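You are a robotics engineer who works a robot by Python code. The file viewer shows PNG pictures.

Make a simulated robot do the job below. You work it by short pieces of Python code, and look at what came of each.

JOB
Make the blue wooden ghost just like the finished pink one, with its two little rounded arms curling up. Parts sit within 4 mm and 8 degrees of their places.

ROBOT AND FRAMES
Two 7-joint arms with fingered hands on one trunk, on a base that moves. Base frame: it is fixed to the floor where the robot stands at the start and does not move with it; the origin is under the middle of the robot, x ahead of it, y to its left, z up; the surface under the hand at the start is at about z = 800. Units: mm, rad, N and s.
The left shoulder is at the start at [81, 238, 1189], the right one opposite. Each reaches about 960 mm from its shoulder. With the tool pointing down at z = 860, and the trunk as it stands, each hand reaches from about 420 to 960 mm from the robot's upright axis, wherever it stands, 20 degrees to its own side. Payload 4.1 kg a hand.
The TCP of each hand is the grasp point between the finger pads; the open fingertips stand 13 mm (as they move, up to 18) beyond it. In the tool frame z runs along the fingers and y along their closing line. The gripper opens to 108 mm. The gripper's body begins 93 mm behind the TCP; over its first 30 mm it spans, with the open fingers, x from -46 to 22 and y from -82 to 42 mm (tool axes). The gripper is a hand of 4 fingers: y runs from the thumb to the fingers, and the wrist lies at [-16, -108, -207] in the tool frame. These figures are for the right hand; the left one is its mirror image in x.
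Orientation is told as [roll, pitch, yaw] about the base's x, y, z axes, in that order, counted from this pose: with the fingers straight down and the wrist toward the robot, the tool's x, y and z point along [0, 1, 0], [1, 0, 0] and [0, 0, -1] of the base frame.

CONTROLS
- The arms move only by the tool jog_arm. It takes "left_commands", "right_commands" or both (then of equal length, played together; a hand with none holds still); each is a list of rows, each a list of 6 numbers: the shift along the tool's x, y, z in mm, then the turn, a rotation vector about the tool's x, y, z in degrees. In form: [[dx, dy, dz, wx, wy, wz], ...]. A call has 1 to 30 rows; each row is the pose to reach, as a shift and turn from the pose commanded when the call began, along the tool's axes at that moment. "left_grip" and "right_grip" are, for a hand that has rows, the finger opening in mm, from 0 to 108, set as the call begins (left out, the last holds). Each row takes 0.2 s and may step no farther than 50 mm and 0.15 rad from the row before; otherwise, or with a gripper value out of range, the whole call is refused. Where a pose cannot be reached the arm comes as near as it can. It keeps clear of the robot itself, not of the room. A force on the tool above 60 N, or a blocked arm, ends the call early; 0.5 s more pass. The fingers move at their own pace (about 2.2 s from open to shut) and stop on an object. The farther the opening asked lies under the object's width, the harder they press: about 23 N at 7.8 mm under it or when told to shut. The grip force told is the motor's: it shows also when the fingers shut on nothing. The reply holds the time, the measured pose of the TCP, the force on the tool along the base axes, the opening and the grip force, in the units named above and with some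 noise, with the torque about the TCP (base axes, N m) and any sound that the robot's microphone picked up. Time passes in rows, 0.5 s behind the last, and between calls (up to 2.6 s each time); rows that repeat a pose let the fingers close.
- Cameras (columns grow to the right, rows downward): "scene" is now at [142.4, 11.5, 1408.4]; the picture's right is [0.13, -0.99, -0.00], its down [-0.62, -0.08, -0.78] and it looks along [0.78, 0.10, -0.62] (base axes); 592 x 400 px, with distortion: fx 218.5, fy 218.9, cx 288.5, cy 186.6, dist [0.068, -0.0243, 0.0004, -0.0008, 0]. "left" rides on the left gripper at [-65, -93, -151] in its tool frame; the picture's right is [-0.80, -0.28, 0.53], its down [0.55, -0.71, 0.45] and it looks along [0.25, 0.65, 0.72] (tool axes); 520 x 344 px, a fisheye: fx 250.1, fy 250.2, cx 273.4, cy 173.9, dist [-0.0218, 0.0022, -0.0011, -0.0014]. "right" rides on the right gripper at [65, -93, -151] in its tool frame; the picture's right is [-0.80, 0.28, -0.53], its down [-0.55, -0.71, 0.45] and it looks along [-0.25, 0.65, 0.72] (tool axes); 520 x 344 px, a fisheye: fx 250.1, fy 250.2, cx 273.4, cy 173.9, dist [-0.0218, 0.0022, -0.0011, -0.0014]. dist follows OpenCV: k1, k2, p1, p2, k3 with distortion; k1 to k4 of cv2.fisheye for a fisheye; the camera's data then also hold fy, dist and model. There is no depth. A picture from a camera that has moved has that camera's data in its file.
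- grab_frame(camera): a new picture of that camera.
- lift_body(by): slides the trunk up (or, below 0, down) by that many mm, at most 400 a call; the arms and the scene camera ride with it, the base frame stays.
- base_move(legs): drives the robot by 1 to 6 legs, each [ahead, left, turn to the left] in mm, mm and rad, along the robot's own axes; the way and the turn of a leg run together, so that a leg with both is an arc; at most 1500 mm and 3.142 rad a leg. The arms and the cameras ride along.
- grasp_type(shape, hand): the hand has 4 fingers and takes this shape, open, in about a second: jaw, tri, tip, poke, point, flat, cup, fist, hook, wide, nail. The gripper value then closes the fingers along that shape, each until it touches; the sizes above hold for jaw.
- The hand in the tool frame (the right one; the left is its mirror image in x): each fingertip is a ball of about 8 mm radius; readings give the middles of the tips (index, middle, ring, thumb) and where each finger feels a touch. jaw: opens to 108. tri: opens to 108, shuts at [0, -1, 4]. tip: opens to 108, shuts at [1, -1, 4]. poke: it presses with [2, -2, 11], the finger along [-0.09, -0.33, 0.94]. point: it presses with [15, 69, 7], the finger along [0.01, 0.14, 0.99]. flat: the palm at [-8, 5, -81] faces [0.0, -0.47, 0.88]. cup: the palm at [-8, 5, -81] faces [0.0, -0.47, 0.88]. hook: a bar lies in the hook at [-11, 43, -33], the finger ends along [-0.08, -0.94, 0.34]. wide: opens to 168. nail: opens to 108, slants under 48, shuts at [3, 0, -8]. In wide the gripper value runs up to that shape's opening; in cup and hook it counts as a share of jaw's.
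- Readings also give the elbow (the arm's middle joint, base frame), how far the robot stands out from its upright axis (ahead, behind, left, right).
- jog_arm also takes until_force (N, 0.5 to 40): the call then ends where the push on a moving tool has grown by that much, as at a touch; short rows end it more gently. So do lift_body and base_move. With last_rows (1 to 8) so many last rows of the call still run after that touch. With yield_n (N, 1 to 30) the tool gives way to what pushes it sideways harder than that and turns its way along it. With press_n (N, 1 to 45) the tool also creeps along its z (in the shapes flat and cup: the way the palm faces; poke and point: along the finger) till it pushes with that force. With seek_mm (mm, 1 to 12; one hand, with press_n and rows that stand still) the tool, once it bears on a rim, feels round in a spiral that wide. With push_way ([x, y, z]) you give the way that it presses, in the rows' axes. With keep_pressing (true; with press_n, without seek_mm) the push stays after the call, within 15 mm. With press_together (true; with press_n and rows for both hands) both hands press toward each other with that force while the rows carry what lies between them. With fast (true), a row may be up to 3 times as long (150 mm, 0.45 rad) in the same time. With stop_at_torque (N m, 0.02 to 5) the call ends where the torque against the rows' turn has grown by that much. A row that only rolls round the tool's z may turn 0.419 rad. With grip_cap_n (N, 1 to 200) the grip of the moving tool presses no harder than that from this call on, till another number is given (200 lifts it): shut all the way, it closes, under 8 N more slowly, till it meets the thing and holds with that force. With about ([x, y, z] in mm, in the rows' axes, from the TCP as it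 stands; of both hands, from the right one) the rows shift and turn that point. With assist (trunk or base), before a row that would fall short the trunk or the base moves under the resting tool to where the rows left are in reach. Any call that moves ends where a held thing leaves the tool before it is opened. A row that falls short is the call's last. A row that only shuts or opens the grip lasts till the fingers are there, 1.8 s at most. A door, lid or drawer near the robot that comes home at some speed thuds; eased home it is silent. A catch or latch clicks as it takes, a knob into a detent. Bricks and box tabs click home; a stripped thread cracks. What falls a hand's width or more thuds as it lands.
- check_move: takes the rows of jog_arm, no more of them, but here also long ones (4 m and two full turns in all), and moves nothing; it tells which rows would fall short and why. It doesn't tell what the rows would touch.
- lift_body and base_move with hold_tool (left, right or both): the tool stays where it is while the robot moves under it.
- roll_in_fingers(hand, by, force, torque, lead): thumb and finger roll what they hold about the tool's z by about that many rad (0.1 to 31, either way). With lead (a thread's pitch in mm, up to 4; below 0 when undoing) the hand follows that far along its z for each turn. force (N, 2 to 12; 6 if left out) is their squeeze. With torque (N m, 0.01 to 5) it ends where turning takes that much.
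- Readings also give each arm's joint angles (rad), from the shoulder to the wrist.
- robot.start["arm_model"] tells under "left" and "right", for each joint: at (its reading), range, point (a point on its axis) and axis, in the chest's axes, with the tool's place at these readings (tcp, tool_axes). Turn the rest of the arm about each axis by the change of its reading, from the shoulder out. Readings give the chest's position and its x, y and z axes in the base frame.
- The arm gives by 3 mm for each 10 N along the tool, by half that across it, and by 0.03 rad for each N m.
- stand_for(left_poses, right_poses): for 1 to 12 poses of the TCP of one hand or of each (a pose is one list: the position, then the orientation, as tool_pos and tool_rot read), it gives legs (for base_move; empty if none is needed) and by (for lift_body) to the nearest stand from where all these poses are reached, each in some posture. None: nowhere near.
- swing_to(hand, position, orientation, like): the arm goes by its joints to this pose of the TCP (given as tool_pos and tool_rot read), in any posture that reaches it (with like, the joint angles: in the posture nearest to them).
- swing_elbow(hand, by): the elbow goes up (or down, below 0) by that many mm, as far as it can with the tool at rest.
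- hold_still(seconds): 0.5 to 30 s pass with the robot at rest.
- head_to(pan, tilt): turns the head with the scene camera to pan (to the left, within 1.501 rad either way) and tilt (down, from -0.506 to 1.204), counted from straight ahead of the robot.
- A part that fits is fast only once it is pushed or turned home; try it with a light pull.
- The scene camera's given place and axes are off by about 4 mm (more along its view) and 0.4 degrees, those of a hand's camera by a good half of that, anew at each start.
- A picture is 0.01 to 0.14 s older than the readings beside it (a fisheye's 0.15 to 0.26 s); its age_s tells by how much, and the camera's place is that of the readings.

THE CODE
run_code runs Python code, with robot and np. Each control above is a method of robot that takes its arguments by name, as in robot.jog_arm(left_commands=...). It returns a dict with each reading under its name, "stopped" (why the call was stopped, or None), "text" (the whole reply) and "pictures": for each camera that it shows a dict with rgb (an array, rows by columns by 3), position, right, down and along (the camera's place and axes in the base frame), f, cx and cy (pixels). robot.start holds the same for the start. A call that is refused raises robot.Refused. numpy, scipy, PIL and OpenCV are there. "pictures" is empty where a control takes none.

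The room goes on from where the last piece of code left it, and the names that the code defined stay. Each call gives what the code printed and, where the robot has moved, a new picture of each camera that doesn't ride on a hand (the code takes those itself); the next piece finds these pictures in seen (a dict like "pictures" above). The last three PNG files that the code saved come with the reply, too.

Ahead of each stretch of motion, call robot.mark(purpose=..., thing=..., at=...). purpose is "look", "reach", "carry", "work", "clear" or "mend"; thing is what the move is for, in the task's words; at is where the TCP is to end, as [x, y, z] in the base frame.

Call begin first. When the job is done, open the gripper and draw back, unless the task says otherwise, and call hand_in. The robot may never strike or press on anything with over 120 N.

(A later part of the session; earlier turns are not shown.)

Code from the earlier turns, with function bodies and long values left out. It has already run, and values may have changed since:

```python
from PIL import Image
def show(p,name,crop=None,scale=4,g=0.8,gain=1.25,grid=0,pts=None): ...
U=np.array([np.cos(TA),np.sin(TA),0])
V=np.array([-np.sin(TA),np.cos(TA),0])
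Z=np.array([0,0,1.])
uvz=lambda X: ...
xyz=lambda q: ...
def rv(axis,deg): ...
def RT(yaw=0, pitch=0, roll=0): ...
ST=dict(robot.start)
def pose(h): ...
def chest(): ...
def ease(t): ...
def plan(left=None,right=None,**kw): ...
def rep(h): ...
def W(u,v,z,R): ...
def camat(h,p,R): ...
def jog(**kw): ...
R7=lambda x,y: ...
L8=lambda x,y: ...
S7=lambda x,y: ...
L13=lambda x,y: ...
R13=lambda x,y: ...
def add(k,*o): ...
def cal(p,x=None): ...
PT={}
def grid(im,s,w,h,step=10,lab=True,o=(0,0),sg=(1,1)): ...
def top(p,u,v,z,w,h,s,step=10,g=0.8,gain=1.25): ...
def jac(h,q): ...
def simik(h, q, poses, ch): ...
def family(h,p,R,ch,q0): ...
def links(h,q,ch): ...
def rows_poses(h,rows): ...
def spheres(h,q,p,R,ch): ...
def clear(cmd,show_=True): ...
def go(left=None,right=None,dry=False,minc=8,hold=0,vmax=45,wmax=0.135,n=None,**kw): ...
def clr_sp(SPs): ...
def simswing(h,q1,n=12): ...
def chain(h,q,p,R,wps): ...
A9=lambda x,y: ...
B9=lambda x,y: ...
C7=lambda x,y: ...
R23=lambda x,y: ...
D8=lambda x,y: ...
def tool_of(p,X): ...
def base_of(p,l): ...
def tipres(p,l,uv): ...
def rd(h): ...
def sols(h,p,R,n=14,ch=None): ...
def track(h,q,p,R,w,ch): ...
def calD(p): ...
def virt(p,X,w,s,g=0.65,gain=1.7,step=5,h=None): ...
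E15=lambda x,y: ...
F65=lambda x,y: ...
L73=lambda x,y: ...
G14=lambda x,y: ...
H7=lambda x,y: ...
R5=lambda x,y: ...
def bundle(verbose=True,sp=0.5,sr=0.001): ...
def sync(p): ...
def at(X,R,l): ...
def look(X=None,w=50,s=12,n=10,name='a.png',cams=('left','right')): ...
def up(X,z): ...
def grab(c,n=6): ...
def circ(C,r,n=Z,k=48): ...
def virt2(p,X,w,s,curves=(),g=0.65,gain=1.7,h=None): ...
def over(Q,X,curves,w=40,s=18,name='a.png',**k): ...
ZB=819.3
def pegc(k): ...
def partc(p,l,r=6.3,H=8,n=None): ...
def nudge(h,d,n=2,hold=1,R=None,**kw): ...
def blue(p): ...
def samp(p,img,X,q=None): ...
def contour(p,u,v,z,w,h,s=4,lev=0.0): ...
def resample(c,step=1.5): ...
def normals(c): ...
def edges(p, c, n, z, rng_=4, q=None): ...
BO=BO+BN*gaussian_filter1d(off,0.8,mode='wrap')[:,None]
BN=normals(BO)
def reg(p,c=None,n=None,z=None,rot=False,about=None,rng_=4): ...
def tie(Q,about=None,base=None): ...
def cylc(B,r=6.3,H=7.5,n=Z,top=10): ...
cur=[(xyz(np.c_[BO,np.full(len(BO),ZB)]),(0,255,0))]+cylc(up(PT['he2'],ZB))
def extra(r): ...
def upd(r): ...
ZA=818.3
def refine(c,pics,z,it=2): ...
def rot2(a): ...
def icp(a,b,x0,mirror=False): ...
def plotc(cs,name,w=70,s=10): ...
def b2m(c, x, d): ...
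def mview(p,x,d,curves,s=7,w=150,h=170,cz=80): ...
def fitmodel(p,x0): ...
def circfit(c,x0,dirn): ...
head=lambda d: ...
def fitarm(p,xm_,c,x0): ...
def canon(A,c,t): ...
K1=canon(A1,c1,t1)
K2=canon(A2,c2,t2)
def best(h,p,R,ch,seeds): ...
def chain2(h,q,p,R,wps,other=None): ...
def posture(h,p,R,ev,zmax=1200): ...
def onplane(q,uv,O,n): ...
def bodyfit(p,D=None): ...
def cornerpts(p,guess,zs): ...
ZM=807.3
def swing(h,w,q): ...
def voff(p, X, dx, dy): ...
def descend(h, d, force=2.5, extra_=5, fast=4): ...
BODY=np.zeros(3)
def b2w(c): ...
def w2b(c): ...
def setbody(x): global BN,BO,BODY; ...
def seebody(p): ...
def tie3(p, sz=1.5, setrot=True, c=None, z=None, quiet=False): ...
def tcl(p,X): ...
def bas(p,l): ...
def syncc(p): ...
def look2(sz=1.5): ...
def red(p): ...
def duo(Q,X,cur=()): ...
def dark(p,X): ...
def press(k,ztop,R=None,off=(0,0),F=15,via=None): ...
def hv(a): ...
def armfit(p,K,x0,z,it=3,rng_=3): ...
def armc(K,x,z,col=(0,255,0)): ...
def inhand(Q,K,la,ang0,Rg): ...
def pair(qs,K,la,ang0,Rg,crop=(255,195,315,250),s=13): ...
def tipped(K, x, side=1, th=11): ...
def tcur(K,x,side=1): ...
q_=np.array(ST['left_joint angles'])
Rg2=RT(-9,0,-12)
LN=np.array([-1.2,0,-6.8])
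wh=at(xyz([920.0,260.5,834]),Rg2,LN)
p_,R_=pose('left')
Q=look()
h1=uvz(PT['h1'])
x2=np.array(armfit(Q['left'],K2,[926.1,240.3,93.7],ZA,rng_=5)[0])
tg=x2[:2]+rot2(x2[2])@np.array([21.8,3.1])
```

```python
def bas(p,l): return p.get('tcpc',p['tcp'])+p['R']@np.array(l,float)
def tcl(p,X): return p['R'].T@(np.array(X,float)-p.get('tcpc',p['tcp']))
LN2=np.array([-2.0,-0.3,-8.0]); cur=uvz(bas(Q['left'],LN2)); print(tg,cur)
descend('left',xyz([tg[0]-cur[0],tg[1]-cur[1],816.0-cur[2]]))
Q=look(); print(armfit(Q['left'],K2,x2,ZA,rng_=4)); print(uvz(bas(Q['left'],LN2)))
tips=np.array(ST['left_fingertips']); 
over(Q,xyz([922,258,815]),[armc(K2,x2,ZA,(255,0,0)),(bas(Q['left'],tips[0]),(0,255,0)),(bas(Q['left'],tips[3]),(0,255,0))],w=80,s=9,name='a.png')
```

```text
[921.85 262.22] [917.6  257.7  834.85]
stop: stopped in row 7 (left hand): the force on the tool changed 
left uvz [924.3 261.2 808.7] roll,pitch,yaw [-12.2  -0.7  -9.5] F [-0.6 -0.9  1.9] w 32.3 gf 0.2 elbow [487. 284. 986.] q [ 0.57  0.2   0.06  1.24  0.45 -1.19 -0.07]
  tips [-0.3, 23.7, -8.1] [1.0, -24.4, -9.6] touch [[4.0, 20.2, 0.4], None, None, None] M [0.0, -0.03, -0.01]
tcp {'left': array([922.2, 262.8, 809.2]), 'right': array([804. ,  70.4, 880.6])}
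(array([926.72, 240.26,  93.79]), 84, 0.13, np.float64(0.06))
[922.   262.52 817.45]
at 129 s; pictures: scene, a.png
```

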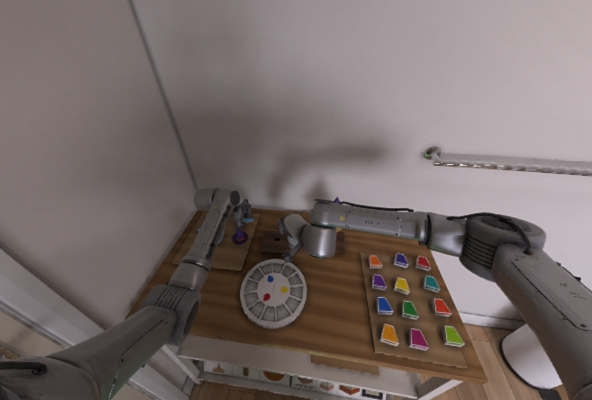

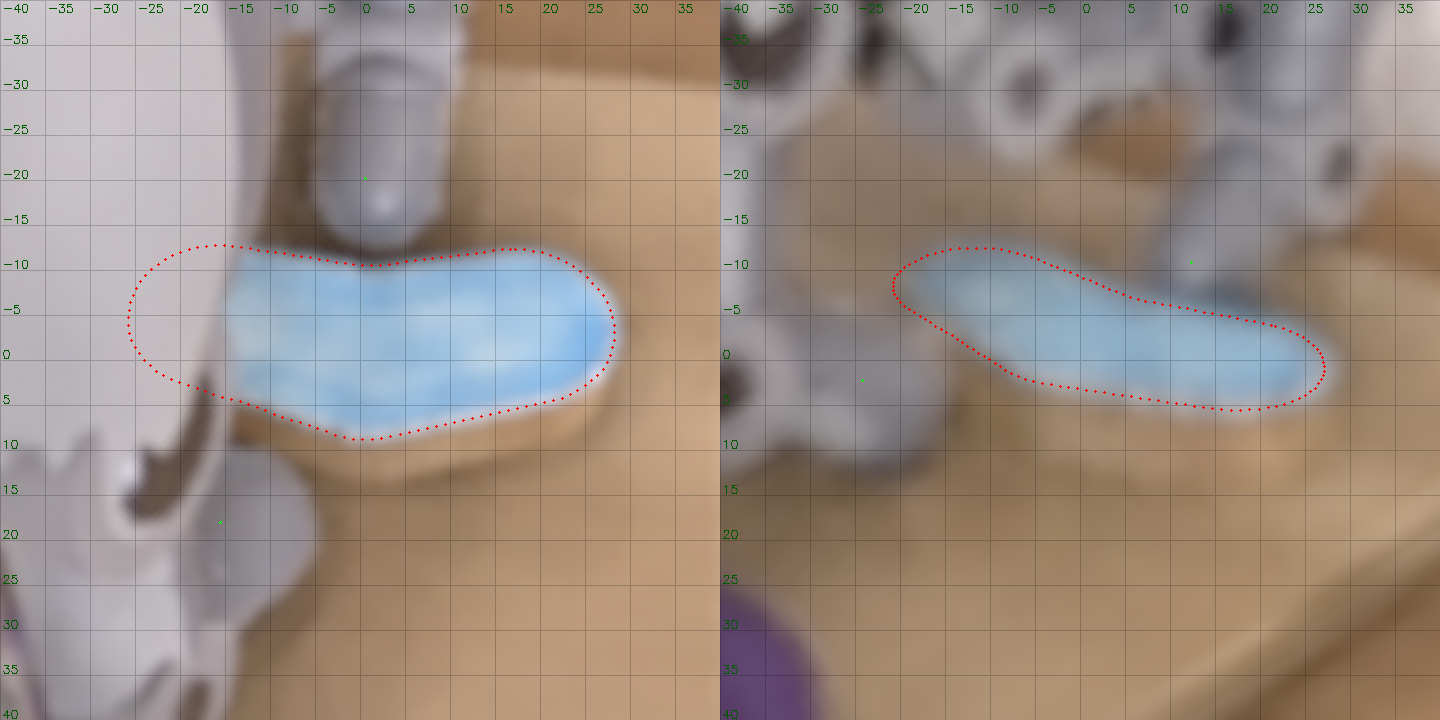

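```python
p_,R_=pose('left')
r=upd(robot.jog_arm(left_commands=[[0]*6]*2,left_grip=0,grip_cap_n=6,press_n=3,push_way=(R_.T@-Z).tolist())); print(r['stopped']); rd('left')
Q=look(); f=armfit(Q['left'],K2,x2,ZA,rng_=4); print(f); x2=f[0]; print(uvz(bas(Q['left'],LN2)))
tips=np.array(ST['left_fingertips']); 
over(Q,xyz([922,258,815]),[armc(K2,x2,ZA,(255,0,0)),(bas(Q['left'],tips[0]),(0,255,0)),(bas(Q['left'],tips[3]),(0,255,0))],w=80,s=9,name='a.png')
Qg2=Q
```

```text
None
left uvz [921.4 262.  807.8] roll,pitch,yaw [-12.2  -0.7  -9.5] F [2.  0.3 2.6] w 17.0 gf 6.2 elbow [486. 283. 982.] q [ 0.57  0.2   0.06  1.24  0.45 -1.18 -0.07]
  tips [-2.2, 16.0, -8.5] [-1.1, -16.2, -8.7] touch [[-1.4, 11.8, -6.3], None, None, [-0.5, -10.6, -8.4]] M [-0.02, -0.01, 0.01]
tcp {'left': array([920.2, 262.6, 807.2]), 'right': array([804. ,  70.3, 880.6])}
(array([924.45, 240.21,  92.95]), 62, 0.1, np.float64(0.01))
[919.9  262.32 815.42]
at 131 s; pictures: scene, a.png
```

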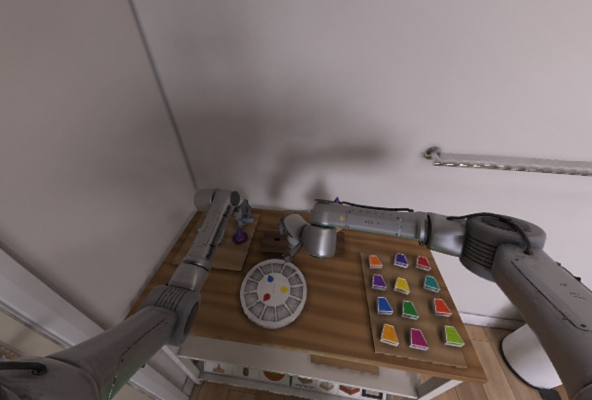

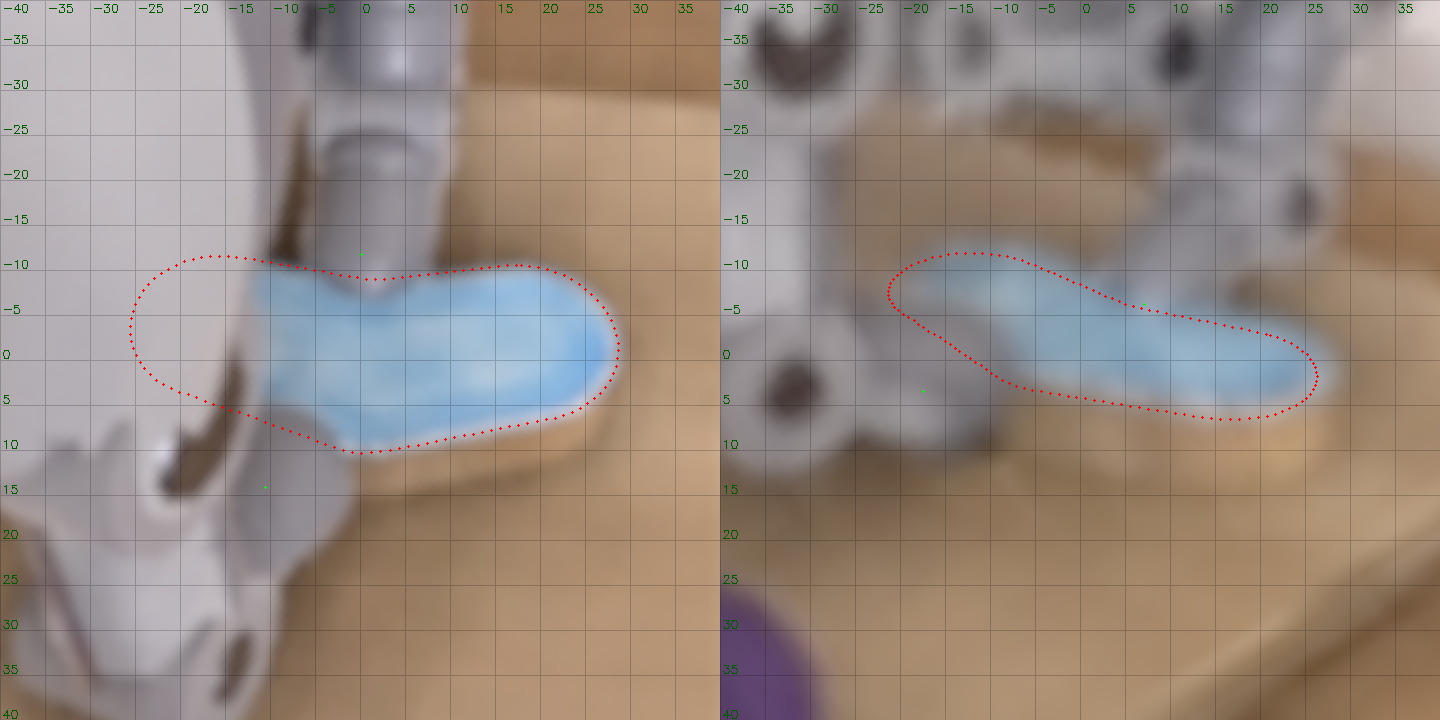

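```python
pg=Qg2['left']; la2=tcl(pg,xyz([x2[0],x2[1],ZM])); ang2=x2[2]; Rg=pg['R'].copy(); print(la2,ang2)
h2=uvz(PT['h2']); Rt2=rv(Z,249.4+BODY[2]-ang2)@Rg
wt=at(up(PT['h2'],ZB),Rt2,la2); print(uvz(wt[0]))
robot.mark(purpose='carry',thing='second arm',at=wt[0].tolist())
nudge('left',Z*21,n=3,hold=1)
Q=look()
pair([Qg2,Q],K2,la2,ang2,Rg,crop=(250,185,320,250),s=10)
over(Q,bas(Q['left'],[-2,0,-5]),inhand(Q,K2,la2,ang2,Rg),w=80,s=9,name='a.png')
p_,R_=pose('left'); q_=np.array(ST['left_joint angles'])
WP=[W(915,290,858,RT(15,0,-12)),W(880,335,862,RT(80,0,-12)),(up(wt[0],848),rv(Z,-5)@Rt2),(wt[0]+Z*12-U*1.5-V*1,Rt2)]
_=chain2('left',q_,p_,R_,[('carry',WP),('place',[wt])])
```

```text
[-20.91   7.91   4.26] 92.95432459623454
[845.88 320.51 819.17]
left uvz [922.8 261.3 826.8] roll,pitch,yaw [-12.1  -0.8  -9.4] F [ 0.6 -0.9 -0.6] w 16.7 gf 5.8 elbow [488. 292. 984.] q [ 0.57  0.23  0.04  1.29  0.46 -1.23 -0.02]
  tips [-2.2, 16.0, -8.5] [-1.1, -16.2, -8.7] touch [[-2.9, 9.9, -7.9], None, None, [-2.0, -9.6, -8.6]] M [0.01, -0.02, -0.01]
tcp {'left': array([922.2, 262.8, 828. ]), 'right': array([804.1,  70.4, 880.7])}
carry err 0.0 0.0 [ 0.95 -0.07  0.52  0.59 -0.84 -1.88  2.59] [ 572.  167. 1072.] {} (49, 'fore', 'cam', 28)
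place err 0.0 0.0 [ 0.96 -0.05  0.52  0.52 -0.82 -1.84  2.62] [ 575.  171. 1075.] {} (61, 'fore', 'cam', 0)
at 132 s; pictures: scene, t.png, a.png
```

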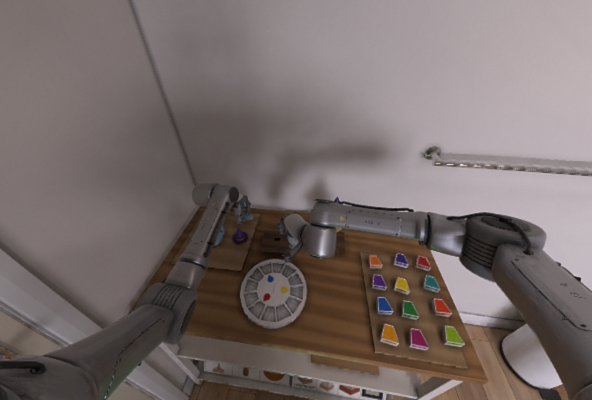

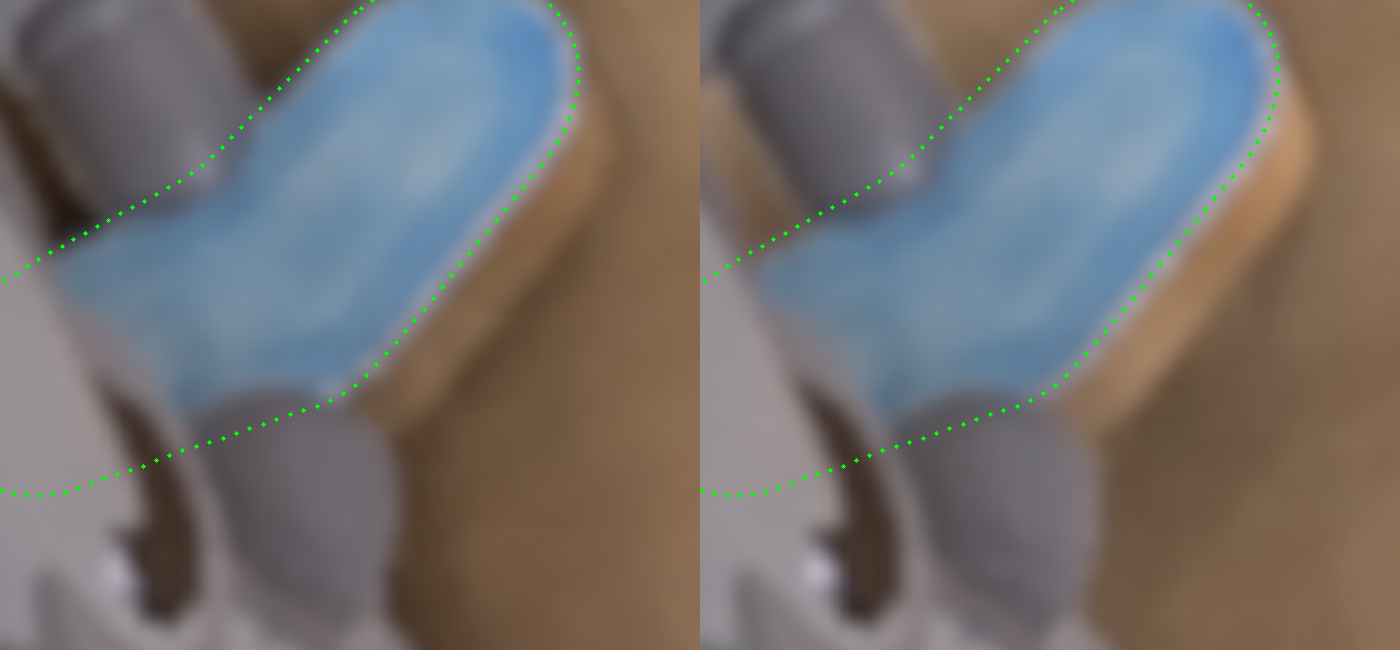

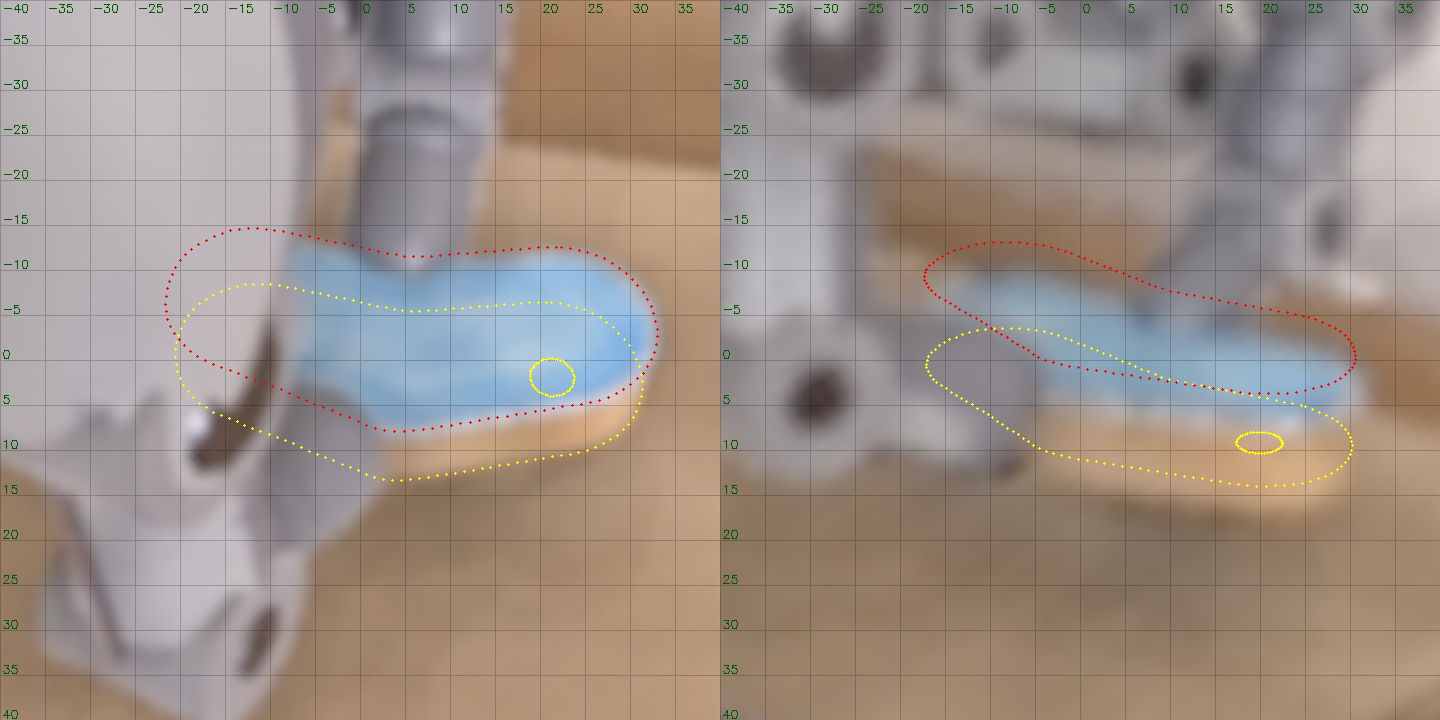

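```python
WP[-1]=(wt[0]+Z*13-U*1.5-V*1,Rt2)
go(left=WP,hold=2)
Q=look2()
show(Q['left'],'b.png',None,2)
over(Q,up(PT['h2'],828)-V*8,inhand(Q,K2,la2,ang2,Rg)+pegc('h2'),w=70,s=10,name='a.png')
print(uvz(bas(Q['left'],la2)),uvz(PT['h2']))
```

```text
left 28 rows {'lwall': (97, 'cyl', 0), 'bwall': (60, 'hand', 0), 'table': (67, 'fing', 0), 'lever': (138, 'elbow', 1), 'model': (167, 'fore', 21)} maxerr 0.0 0.0 q [ 0.95 -0.07  0.52  0.59 -0.84 -1.88  2.58] elbow [ 572.  166. 1072.]
arms (np.float64(48.996343193617065), 'fore', 'cam', 20)
left uvz [843.1 319.6 829.5] roll,pitch,yaw [-12.3  -0.7 146.3] F [-0.2  0.3 -0.3] w 17.1 gf 5.6 elbow [ 562.  179. 1052.] q [ 0.88 -0.03  0.28  0.69 -0.62 -1.96  2.61]
  tips [[-2.2, 16.0, -8.5], [8.8, -3.0, -63.3], [27.1, -4.4, -71.4], [-1.1, -16.2, -8.7]]
tcp {'left': array([842.6, 319.3, 830.7]), 'right': array([802.8,  70.3, 880.8])}
left camera shifted by [ 4.22 -0.28 -0.78] rot -0.0 bias -0.06 n 189 sd 0.28 BODY [-1.    0.41 -0.56]
right camera shifted by [ 0.98 -1.23  0.  ] rot 0.97 bias 0.0 n 37 sd 0.24 BODY [-1.    0.41 -0.56]
[852.03 341.12 830.12] [851.09 342.66 822.  ]
at 139 s; pictures: scene, b.png, a.png
```

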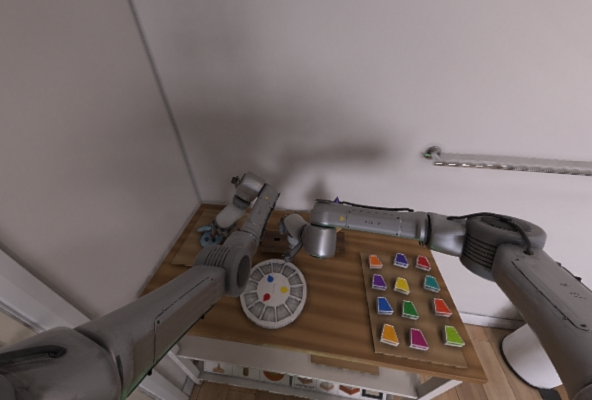

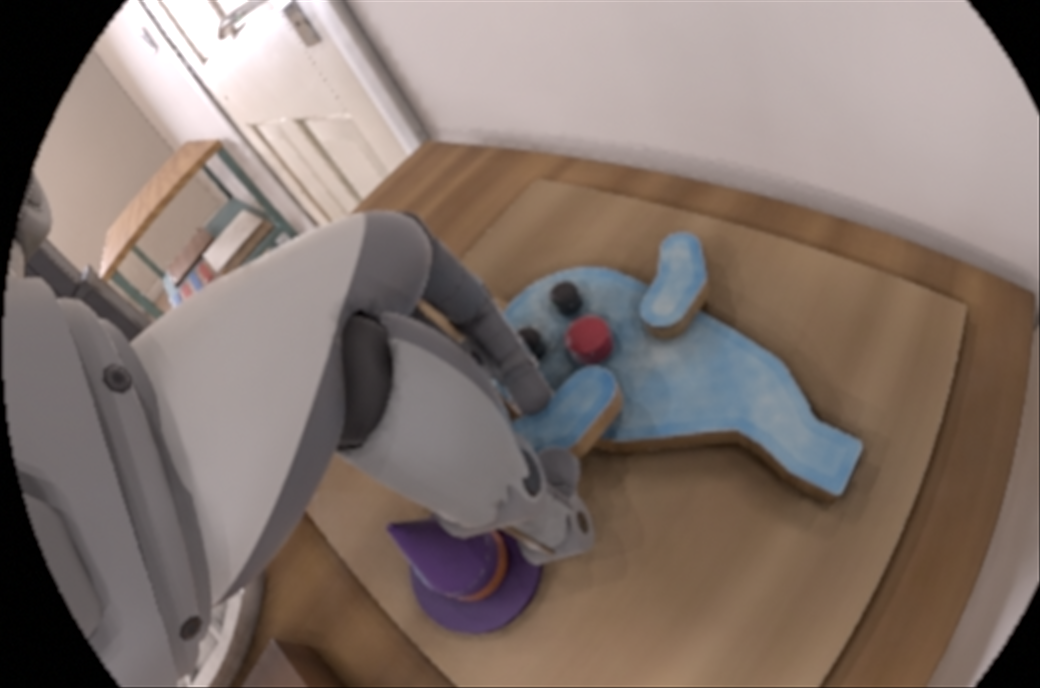

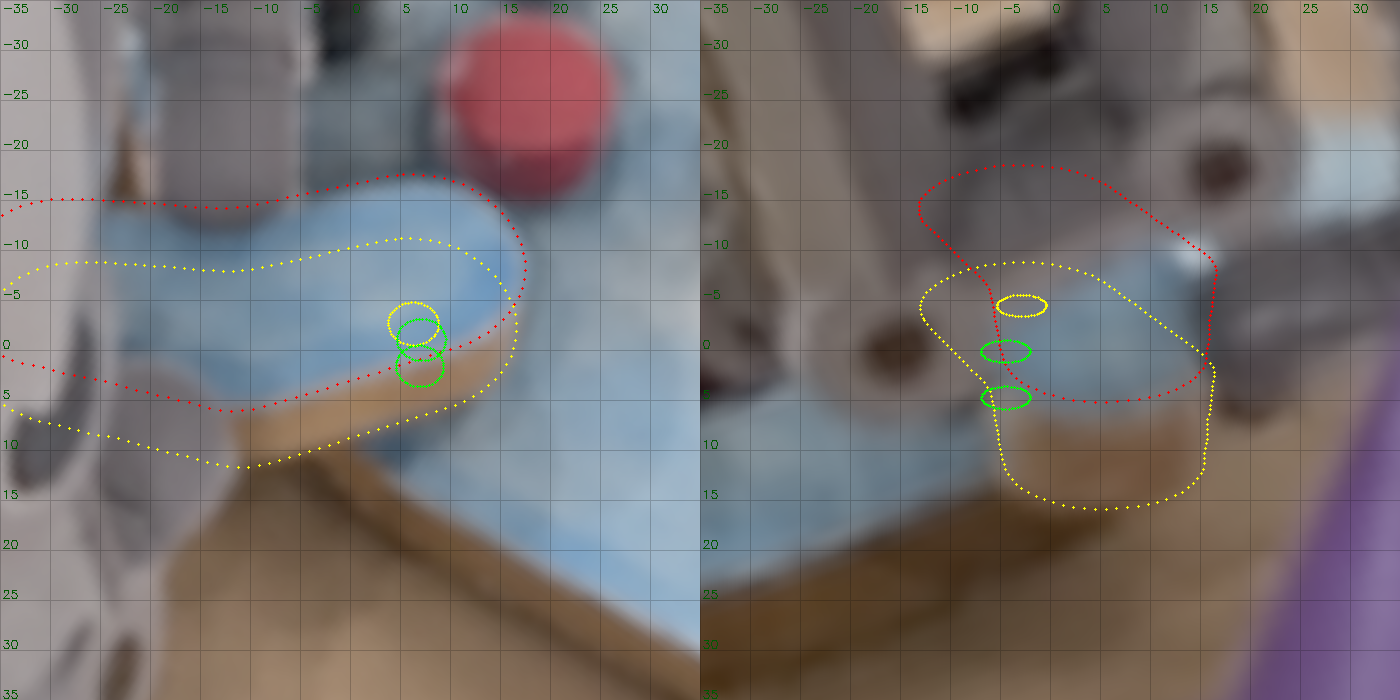

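```python
def inhand(Q,K,la,ang0,Rg,th=10):
    p=Q['left']; B=bas(p,la); M=p['R']@Rg.T; c=K@rot2(ang0).T
    bot=B+xyz(np.c_[c,np.zeros(len(c))])@M.T; return [(bot,(255,255,0)),(bot+M@Z*th,(255,0,0)),(circ(B,2.5),(255,255,0))]
la2=la2+Q['left']['R'].T@xyz([-0.35,0,-0.5])
nudge('left',xyz([-0.6,1.5,-3.3]),n=2,hold=2)
Q=look2()
over(Q,up(PT['h2'],828)-V*8,inhand(Q,K2,la2,ang2,Rg)+pegc('h2'),w=70,s=10,name='a.png')
print(uvz(bas(Q['left'],la2)),uvz(PT['h2']))
```

```text
left uvz [843.3 320.  826.5] roll,pitch,yaw [-12.3  -0.7 146.3] F [ 1.1 -0.1 -0.3] w 17.8 gf 6.0 elbow [ 560.  183. 1051.] q [ 0.87 -0.03  0.28  0.69 -0.62 -1.96  2.62]
  tips [-2.2, 16.0, -8.5] [-1.1, -16.2, -8.7] touch [[-2.6, 10.0, -7.7], None, None, [-2.1, -9.9, -8.8]] M [-0.02, 0.01, 0.01]
tcp {'left': array([842.4, 319.7, 827.9]), 'right': array([802.8,  70.2, 880.7])}
left camera shifted by [ 2.84  0.72 -0.56] rot 0.0 bias -0.06 n 190 sd 0.39 BODY [-1.    0.39 -0.54]
right camera shifted by [ 1.06 -0.77 -0.12] rot 2.18 bias 0.02 n 48 sd 0.26 BODY [-1.    0.39 -0.54]
[850.12 342.6  827.05] [851.1  342.67 822.  ]
at 141 s; pictures: scene, a.png
```

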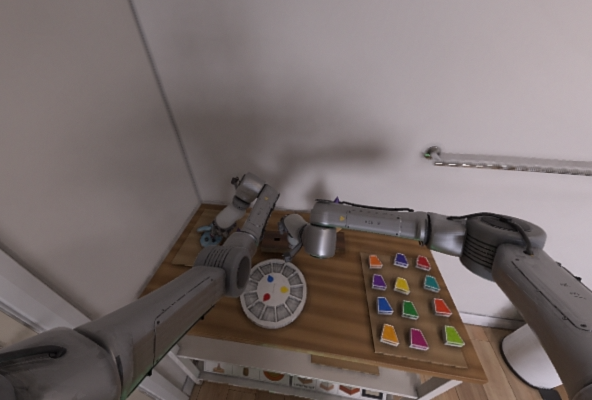

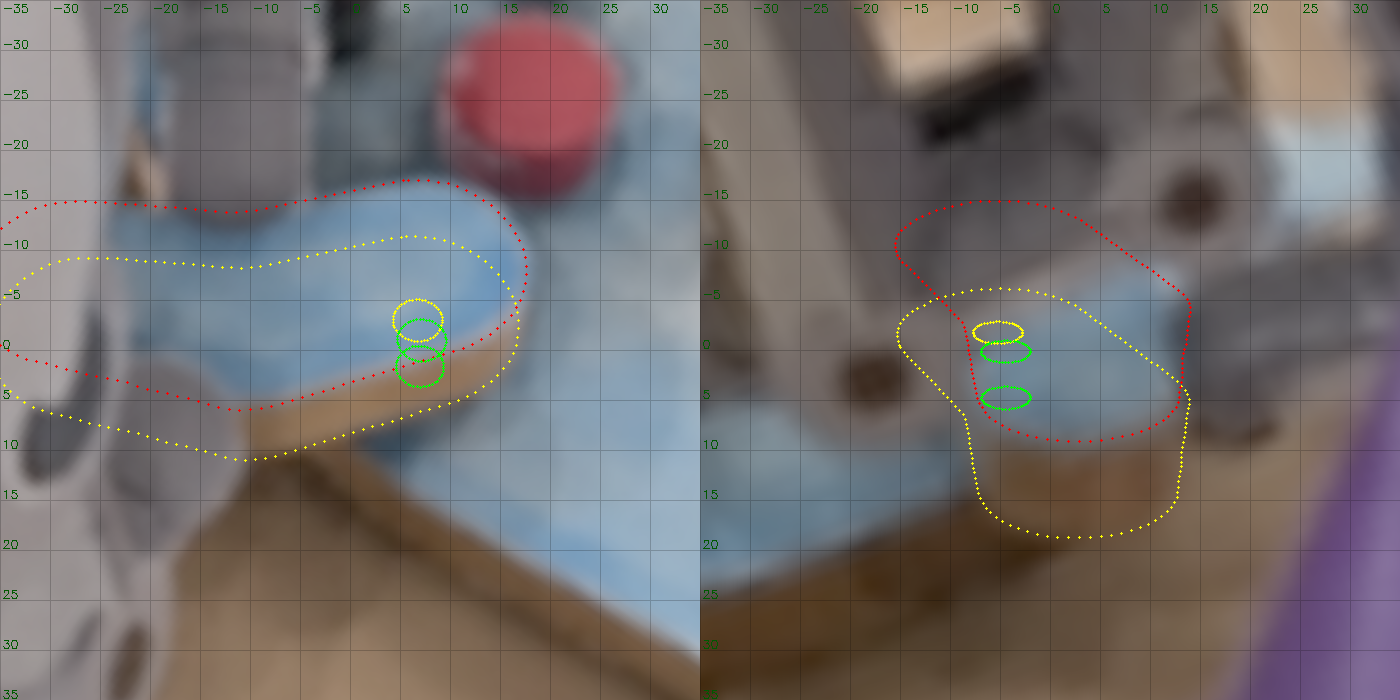

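```python
for c in Q:
    p=Q[c]; e=edges(p,BO,BN,ZB); ok=np.isfinite(e)
    print(c,[(int(BO[i,0]),int(BO[i,1]),round(e[i],1)) for i in np.where(ok)[0][::(4 if c=='left' else 2)]])
cur=[(xyz(np.c_[BO,np.full(len(BO),ZB)]),(0,255,0)),armc(K1,[h1[0],h1[1],110.6+BODY[2]],829.3,(255,0,0))]
over(Q,xyz([860,365,820]),cur,w=190,s=4.2,name='a.png')
```

```text
left [(947, 365, np.float64(0.1)), (947, 371, np.float64(0.2)), (943, 375, np.float64(-0.0)), (938, 376, np.float64(-0.1)), (932, 376, np.float64(-0.0)), (925, 377, np.float64(-0.1)), (921, 381, np.float64(0.2)), (916, 384, np.float64(0.0)), (911, 388, np.float64(-0.1)), (906, 391, np.float64(-0.1)), (901, 394, np.float64(0.0)), (895, 395, np.float64(0.1)), (889, 396, np.float64(-0.0)), (883, 398, np.float64(-0.0)), (878, 399, np.float64(0.0)), (872, 400, np.float64(-0.4)), (866, 401, np.float64(-0.5)), (830, 405, np.float64(-0.7)), (824, 406, np.float64(-0.5)), (818, 406, np.float64(-0.3)), (812, 406, np.float64(0.0)), (806, 406, np.float64(-0.1)), (801, 404, np.float64(-0.1)), (795, 402, np.float64(0.1)), (790, 398, np.float64(-0.1)), (786, 395, np.float64(0.1)), (779, 385, np.float64(-0.2)), (776, 380, np.float64(-0.2)), (774, 374, np.float64(-0.2)), (774, 368, np.float64(-0.0)), (859, 332, np.float64(-1.0)), (865, 335, np.float64(-0.4)), (870, 338, np.float64(-0.5)), (875, 342, np.float64(-0.4)), (880, 345, np.float64(-0.3)), (885, 348, np.float64(-0.2)), (890, 352, np.float64(-0.3)), (895, 355, np.float64(-0.2)), (900, 358, np.float64(-0.3)), (906, 358, np.float64(-0.0)), (912, 357, np.float64(-0.1)), (918, 356, np.float64(0.0)), (924, 354, np.float64(0.1)), (930, 353, np.float64(0.1)), (936, 353, np.float64(0.1)), (942, 353, np.float64(0.3)), (947, 357, np.float64(0.3)), (947, 363, np.float64(0.1))]
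right [(778, 384, np.float64(-0.2)), (775, 378, np.float64(-0.2)), (774, 376, np.float64(-0.1)), (774, 373, np.float64(-0.0)), (773, 370, np.float64(0.1)), (774, 367, np.float64(0.4)), (774, 364, np.float64(0.5)), (774, 361, np.float64(0.2)), (774, 358, np.float64(-0.1)), (775, 355, np.float64(-0.0)), (776, 352, np.float64(-0.0)), (800, 328, np.float64(0.2)), (805, 326, np.float64(0.6)), (807, 326, np.float64(1.0)), (810, 325, np.float64(0.9)), (813, 325, np.float64(0.5)), (816, 325, np.float64(0.4)), (819, 326, np.float64(0.5)), (822, 326, np.float64(0.6)), (825, 327, np.float64(0.5)), (833, 328, np.float64(0.2)), (836, 328, np.float64(-0.2))]
at 141 s; pictures: a.png
```

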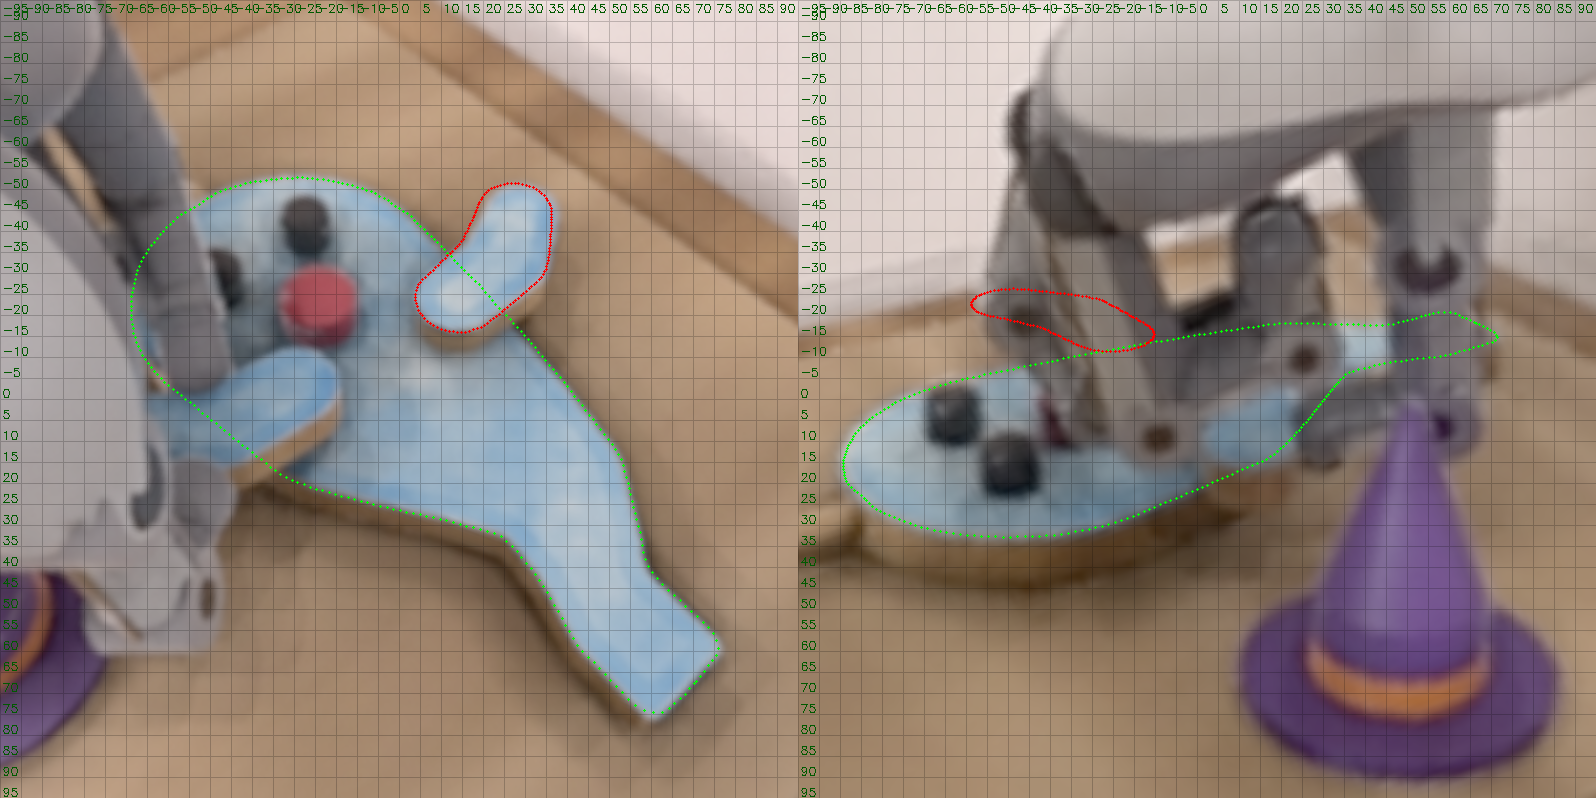

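```python
p=Q['left']; B=uvz(bas(p,la2))
for th in (10,11):
    print(th,armfit(p,K2,[B[0],B[1],248.9],B[2]+th,rng_=2.5))
# thickness from the pick picture (arm on the mat)
pg=Qg2['left']
for th in (10,11): 
    f=armfit(pg,K2,x2,ZM+th,rng_=2.5); print('pick',th,f)
    Image.fromarray(virt2(pg,xyz([924,245,812]),40,20,[armc(K2,f[0],ZM+th,(255,0,0)),armc(K2,f[0],ZM,(255,255,0))])).save('p%d.png'%th)
Image.fromarray(np.hstack([np.array(Image.open('p%d.png'%th)) for th in (10,11)])).save('a.png')
over({'l':Q['left']},up(PT['h2'],828),inhand(Q,K2,la2,ang2,Rg)+pegc('h2'),w=40,s=20,name='b.png')
```

```text
10 (array([849.93, 344.34, 249.09]), 31, 0.29, np.float64(-0.02))
11 (array([850.47, 343.92, 248.92]), 30, 0.29, np.float64(-0.02))
pick 10 (array([925.12, 240.12,  92.89]), 63, 0.12, np.float64(0.05))
pick 11 (array([924.45, 240.21,  92.95]), 62, 0.1, np.float64(0.01))
at 141 s; pictures: p11.png, a.png, b.png
```

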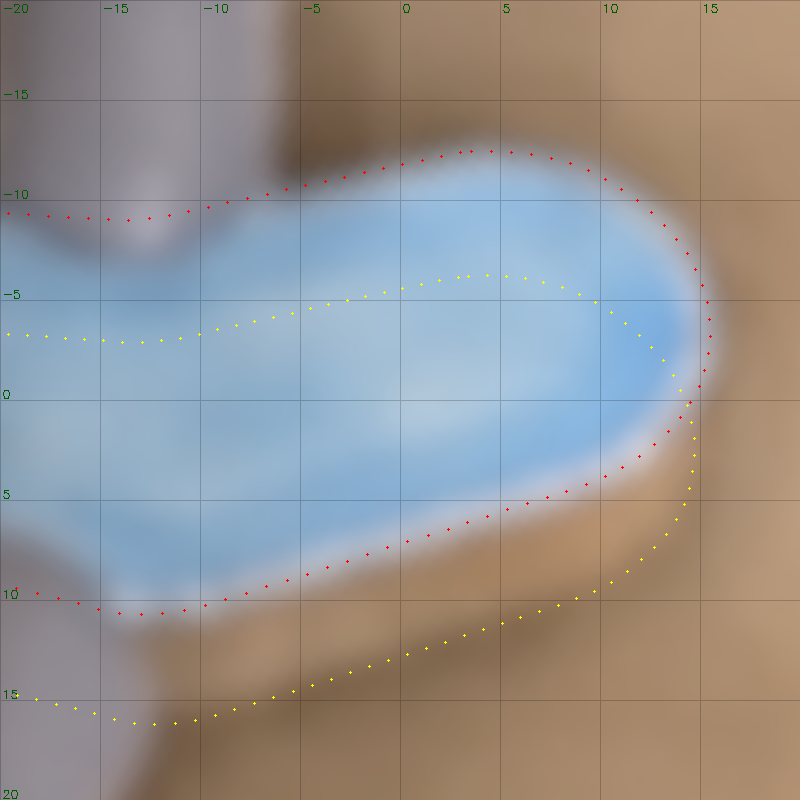

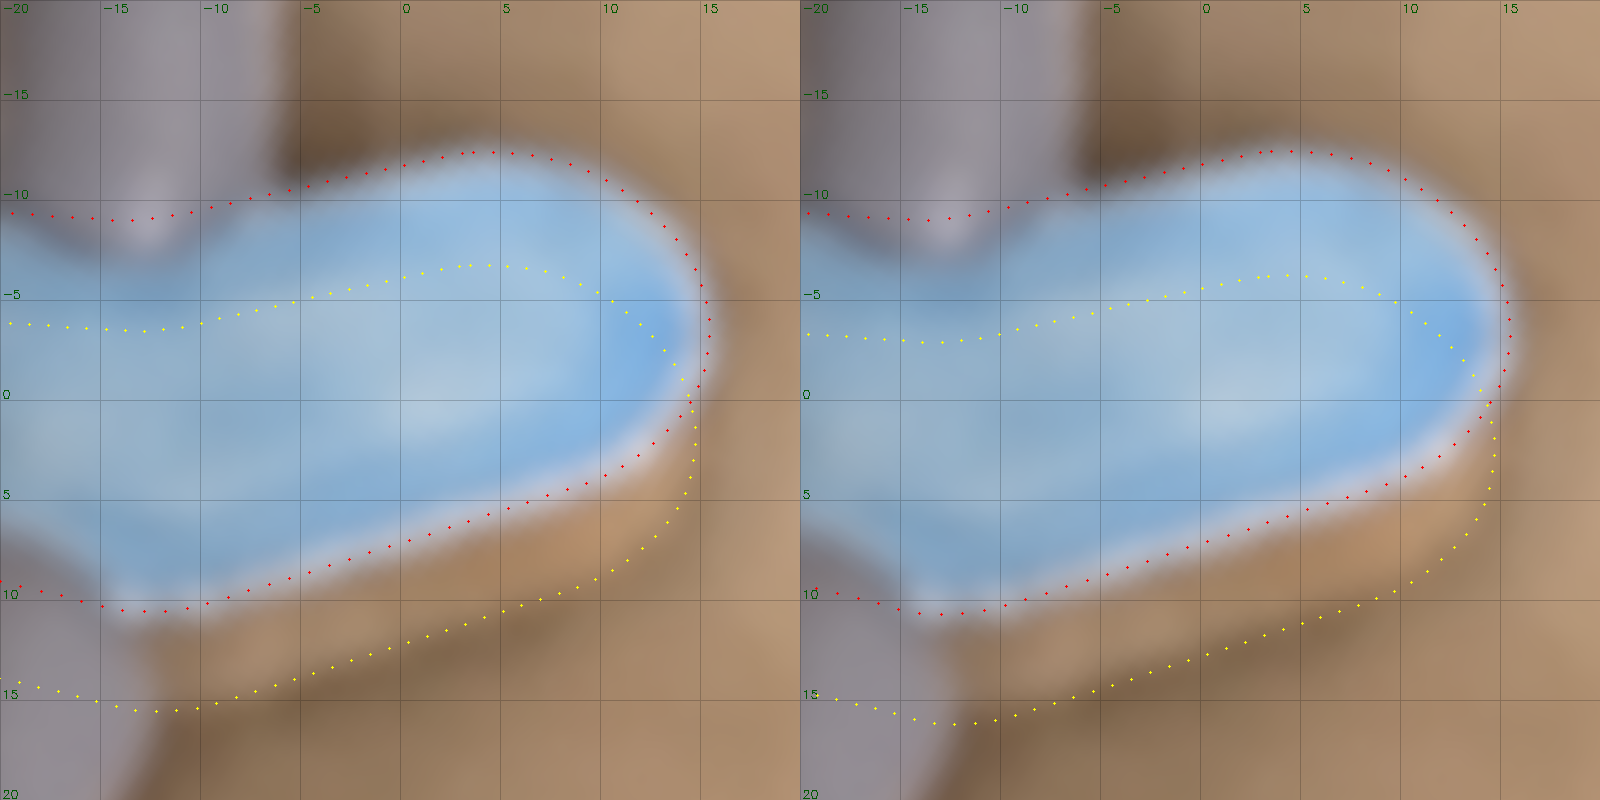

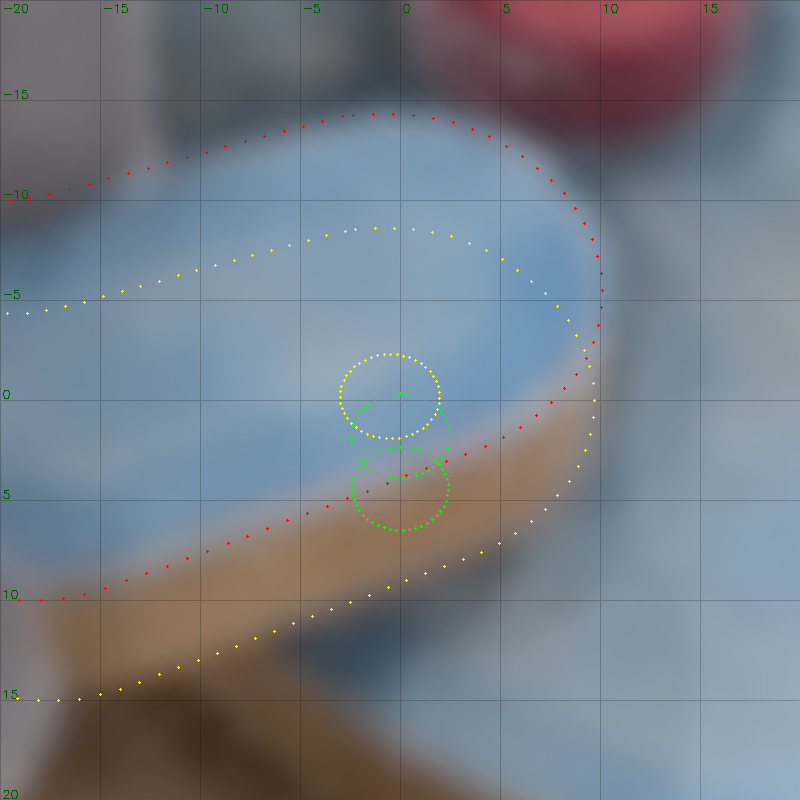

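```python
p_,R_=pose('left')
rows=[list(map(float,np.r_[R_.T@xyz(a),0,0,0])) for a in ([1.1,-0.1,-0.8],[1.1,-0.1,-1.6],[1.1,-0.1,-2.6],[1.1,-0.1,-3.6],[1.1,-0.1,-4.6],[1.1,-0.1,-4.6])]
r=upd(robot.jog_arm(left_commands=rows,until_force=2.5)); print(r['stopped']); rd('left')
Q=look2()
over(Q,up(PT['h2'],825)-V*8,inhand(Q,K2,la2,ang2,Rg)+pegc('h2'),w=50,s=15,name='a.png')
print(uvz(bas(Q['left'],la2)),uvz(PT['h2']))
```

```text
None
left uvz [843.4 318.9 822.4] roll,pitch,yaw [-12.3  -0.7 146.3] F [-0.6  0.1 -0.2] w 17.5 gf 6.1 elbow [ 562.  182. 1054.] q [ 0.88 -0.02  0.28  0.67 -0.61 -1.94  2.62]
  tips [-1.4, 15.3, -7.8] [-1.1, -16.2, -8.7] touch [[-2.7, 10.0, -7.6], None, None, [-2.5, -10.3, -8.9]] M [-0.04, -0.01, -0.04]
tcp {'left': array([842.9, 320.3, 823.8]), 'right': array([802.8,  70.2, 880.7])}
left camera shifted by [ 2.87  0.14 -0.63] rot 0.0 bias -0.05 n 184 sd 0.26 BODY [-0.97  0.35 -0.43]
right camera shifted by [ 1.1  -1.17 -0.04] rot 0.3 bias 0.01 n 37 sd 0.22 BODY [-0.97  0.35 -0.43]
[850.68 342.61 822.82] [851.14 342.71 822.  ]
at 142 s; pictures: scene, a.png
```

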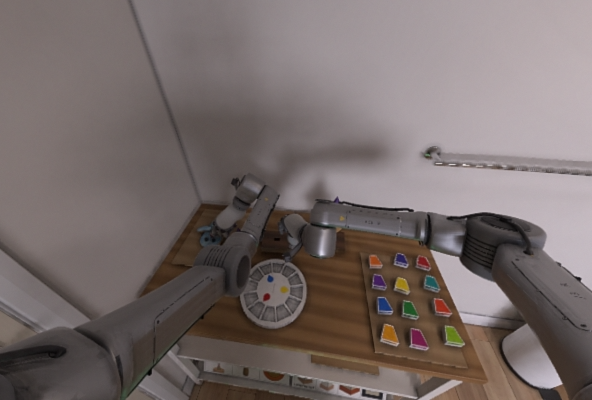

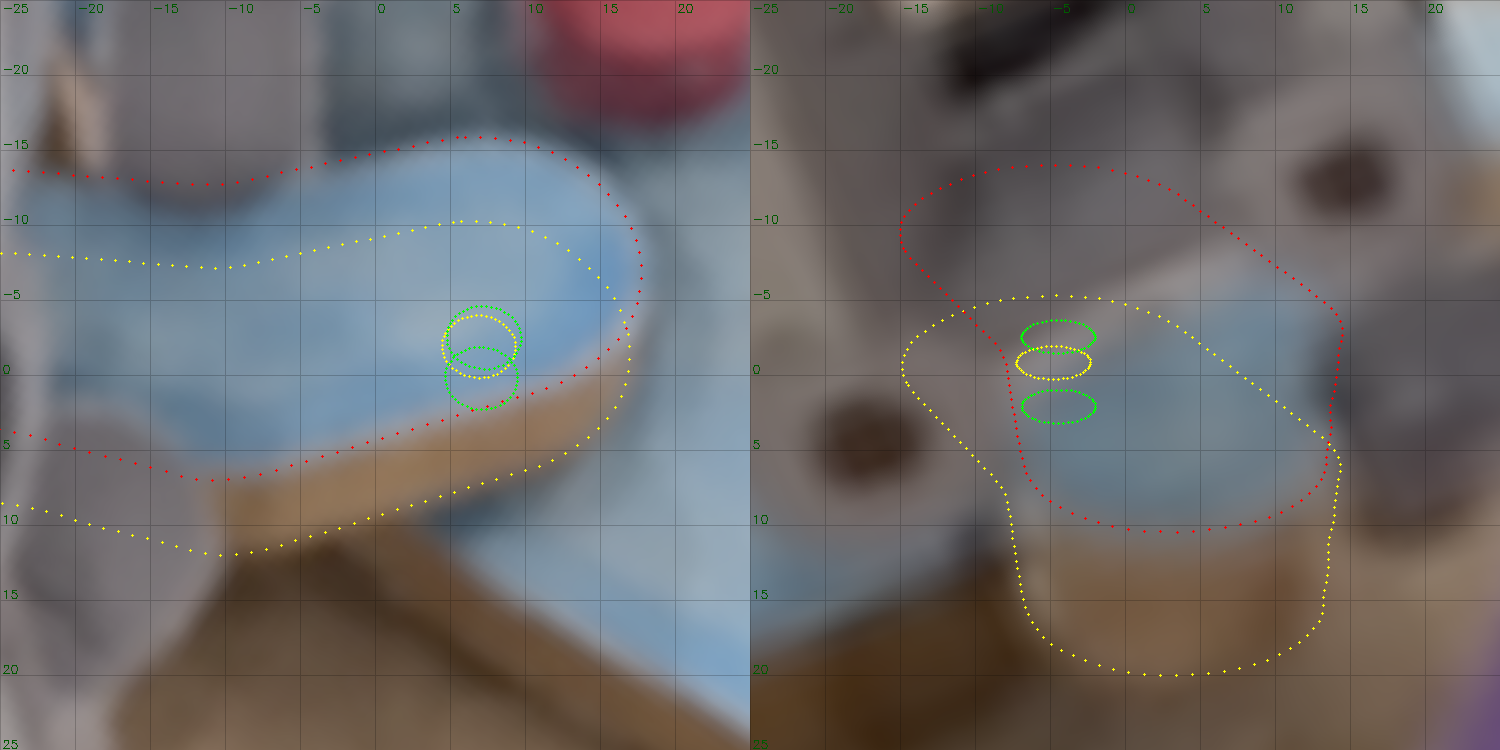

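```python
p_,R_=pose('left')
rows=[list(map(float,np.r_[R_.T@xyz([0.4,0.1,-z]),0,0,0])) for z in (1,2,3,3.8,3.8)]
r=upd(robot.jog_arm(left_commands=rows,until_force=2.5)); print(r['stopped']); rd('left')
Q=look2()
over(Q,up(PT['h2'],825)-V*8,inhand(Q,K2,la2,ang2,Rg)+pegc('h2'),w=50,s=15,name='a.png')
print(uvz(bas(Q['left'],la2)),uvz(PT['h2']))
h2=uvz(PT['h2']); b,t,hc,a,M=tipped(K2,np.array([h2[0],h2[1],249.0]),-1,10); print(a,hc, t[np.argmax(t[:,2])])
print(BO[(BO[:,1]<345)&(BO[:,0]>825)&(BO[:,0]<870)][::2].round(1))
```

```text
None
left uvz [844.6 319.2 819.7] roll,pitch,yaw [-12.3  -0.7 146.3] F [-0.6  0.8  0.9] w 17.4 gf 6.8 elbow [ 565.  180. 1057.] q [ 0.88 -0.02  0.28  0.65 -0.61 -1.93  2.63]
  tips [-1.4, 15.3, -7.8] [-1.1, -16.2, -8.7] touch [[-3.4, 9.7, -7.7], None, None, [-2.4, -10.3, -9.6]] M [0.02, 0.03, 0.03]
tcp {'left': array([844.1, 319.8, 820.6]), 'right': array([802.8,  70.1, 880.7])}
left camera shifted by [ 2.37  0.58 -1.14] rot 0.0 bias -0.08 n 182 sd 0.28 BODY [-0.99  0.39 -0.52]
right camera shifted by [ 0.81 -1.11 -0.02] rot -0.03 bias 0.0 n 33 sd 0.16 BODY [-0.99  0.39 -0.52]
[851.35 342.54 819.14] [851.11 342.68 822.  ]
26.142443255374104 [[851.3  341.5  824.42]] [851.39 346.22 837.84]
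[[825.8 327.1]
 [828.7 327.5]
 [831.7 327.9]
 [834.7 328.3]
 [837.6 328.8]
 [840.6 329.2]
 [843.6 329.7]
 [846.5 330.2]
 [849.5 330.6]
 [852.4 331.1]
 [855.4 331.6]
 [858.3 332.4]
 [861.1 333.6]
 [863.8 335. ]
 [866.4 336.5]
 [868.9 338. ]]
at 144 s; pictures: scene, a.png
```

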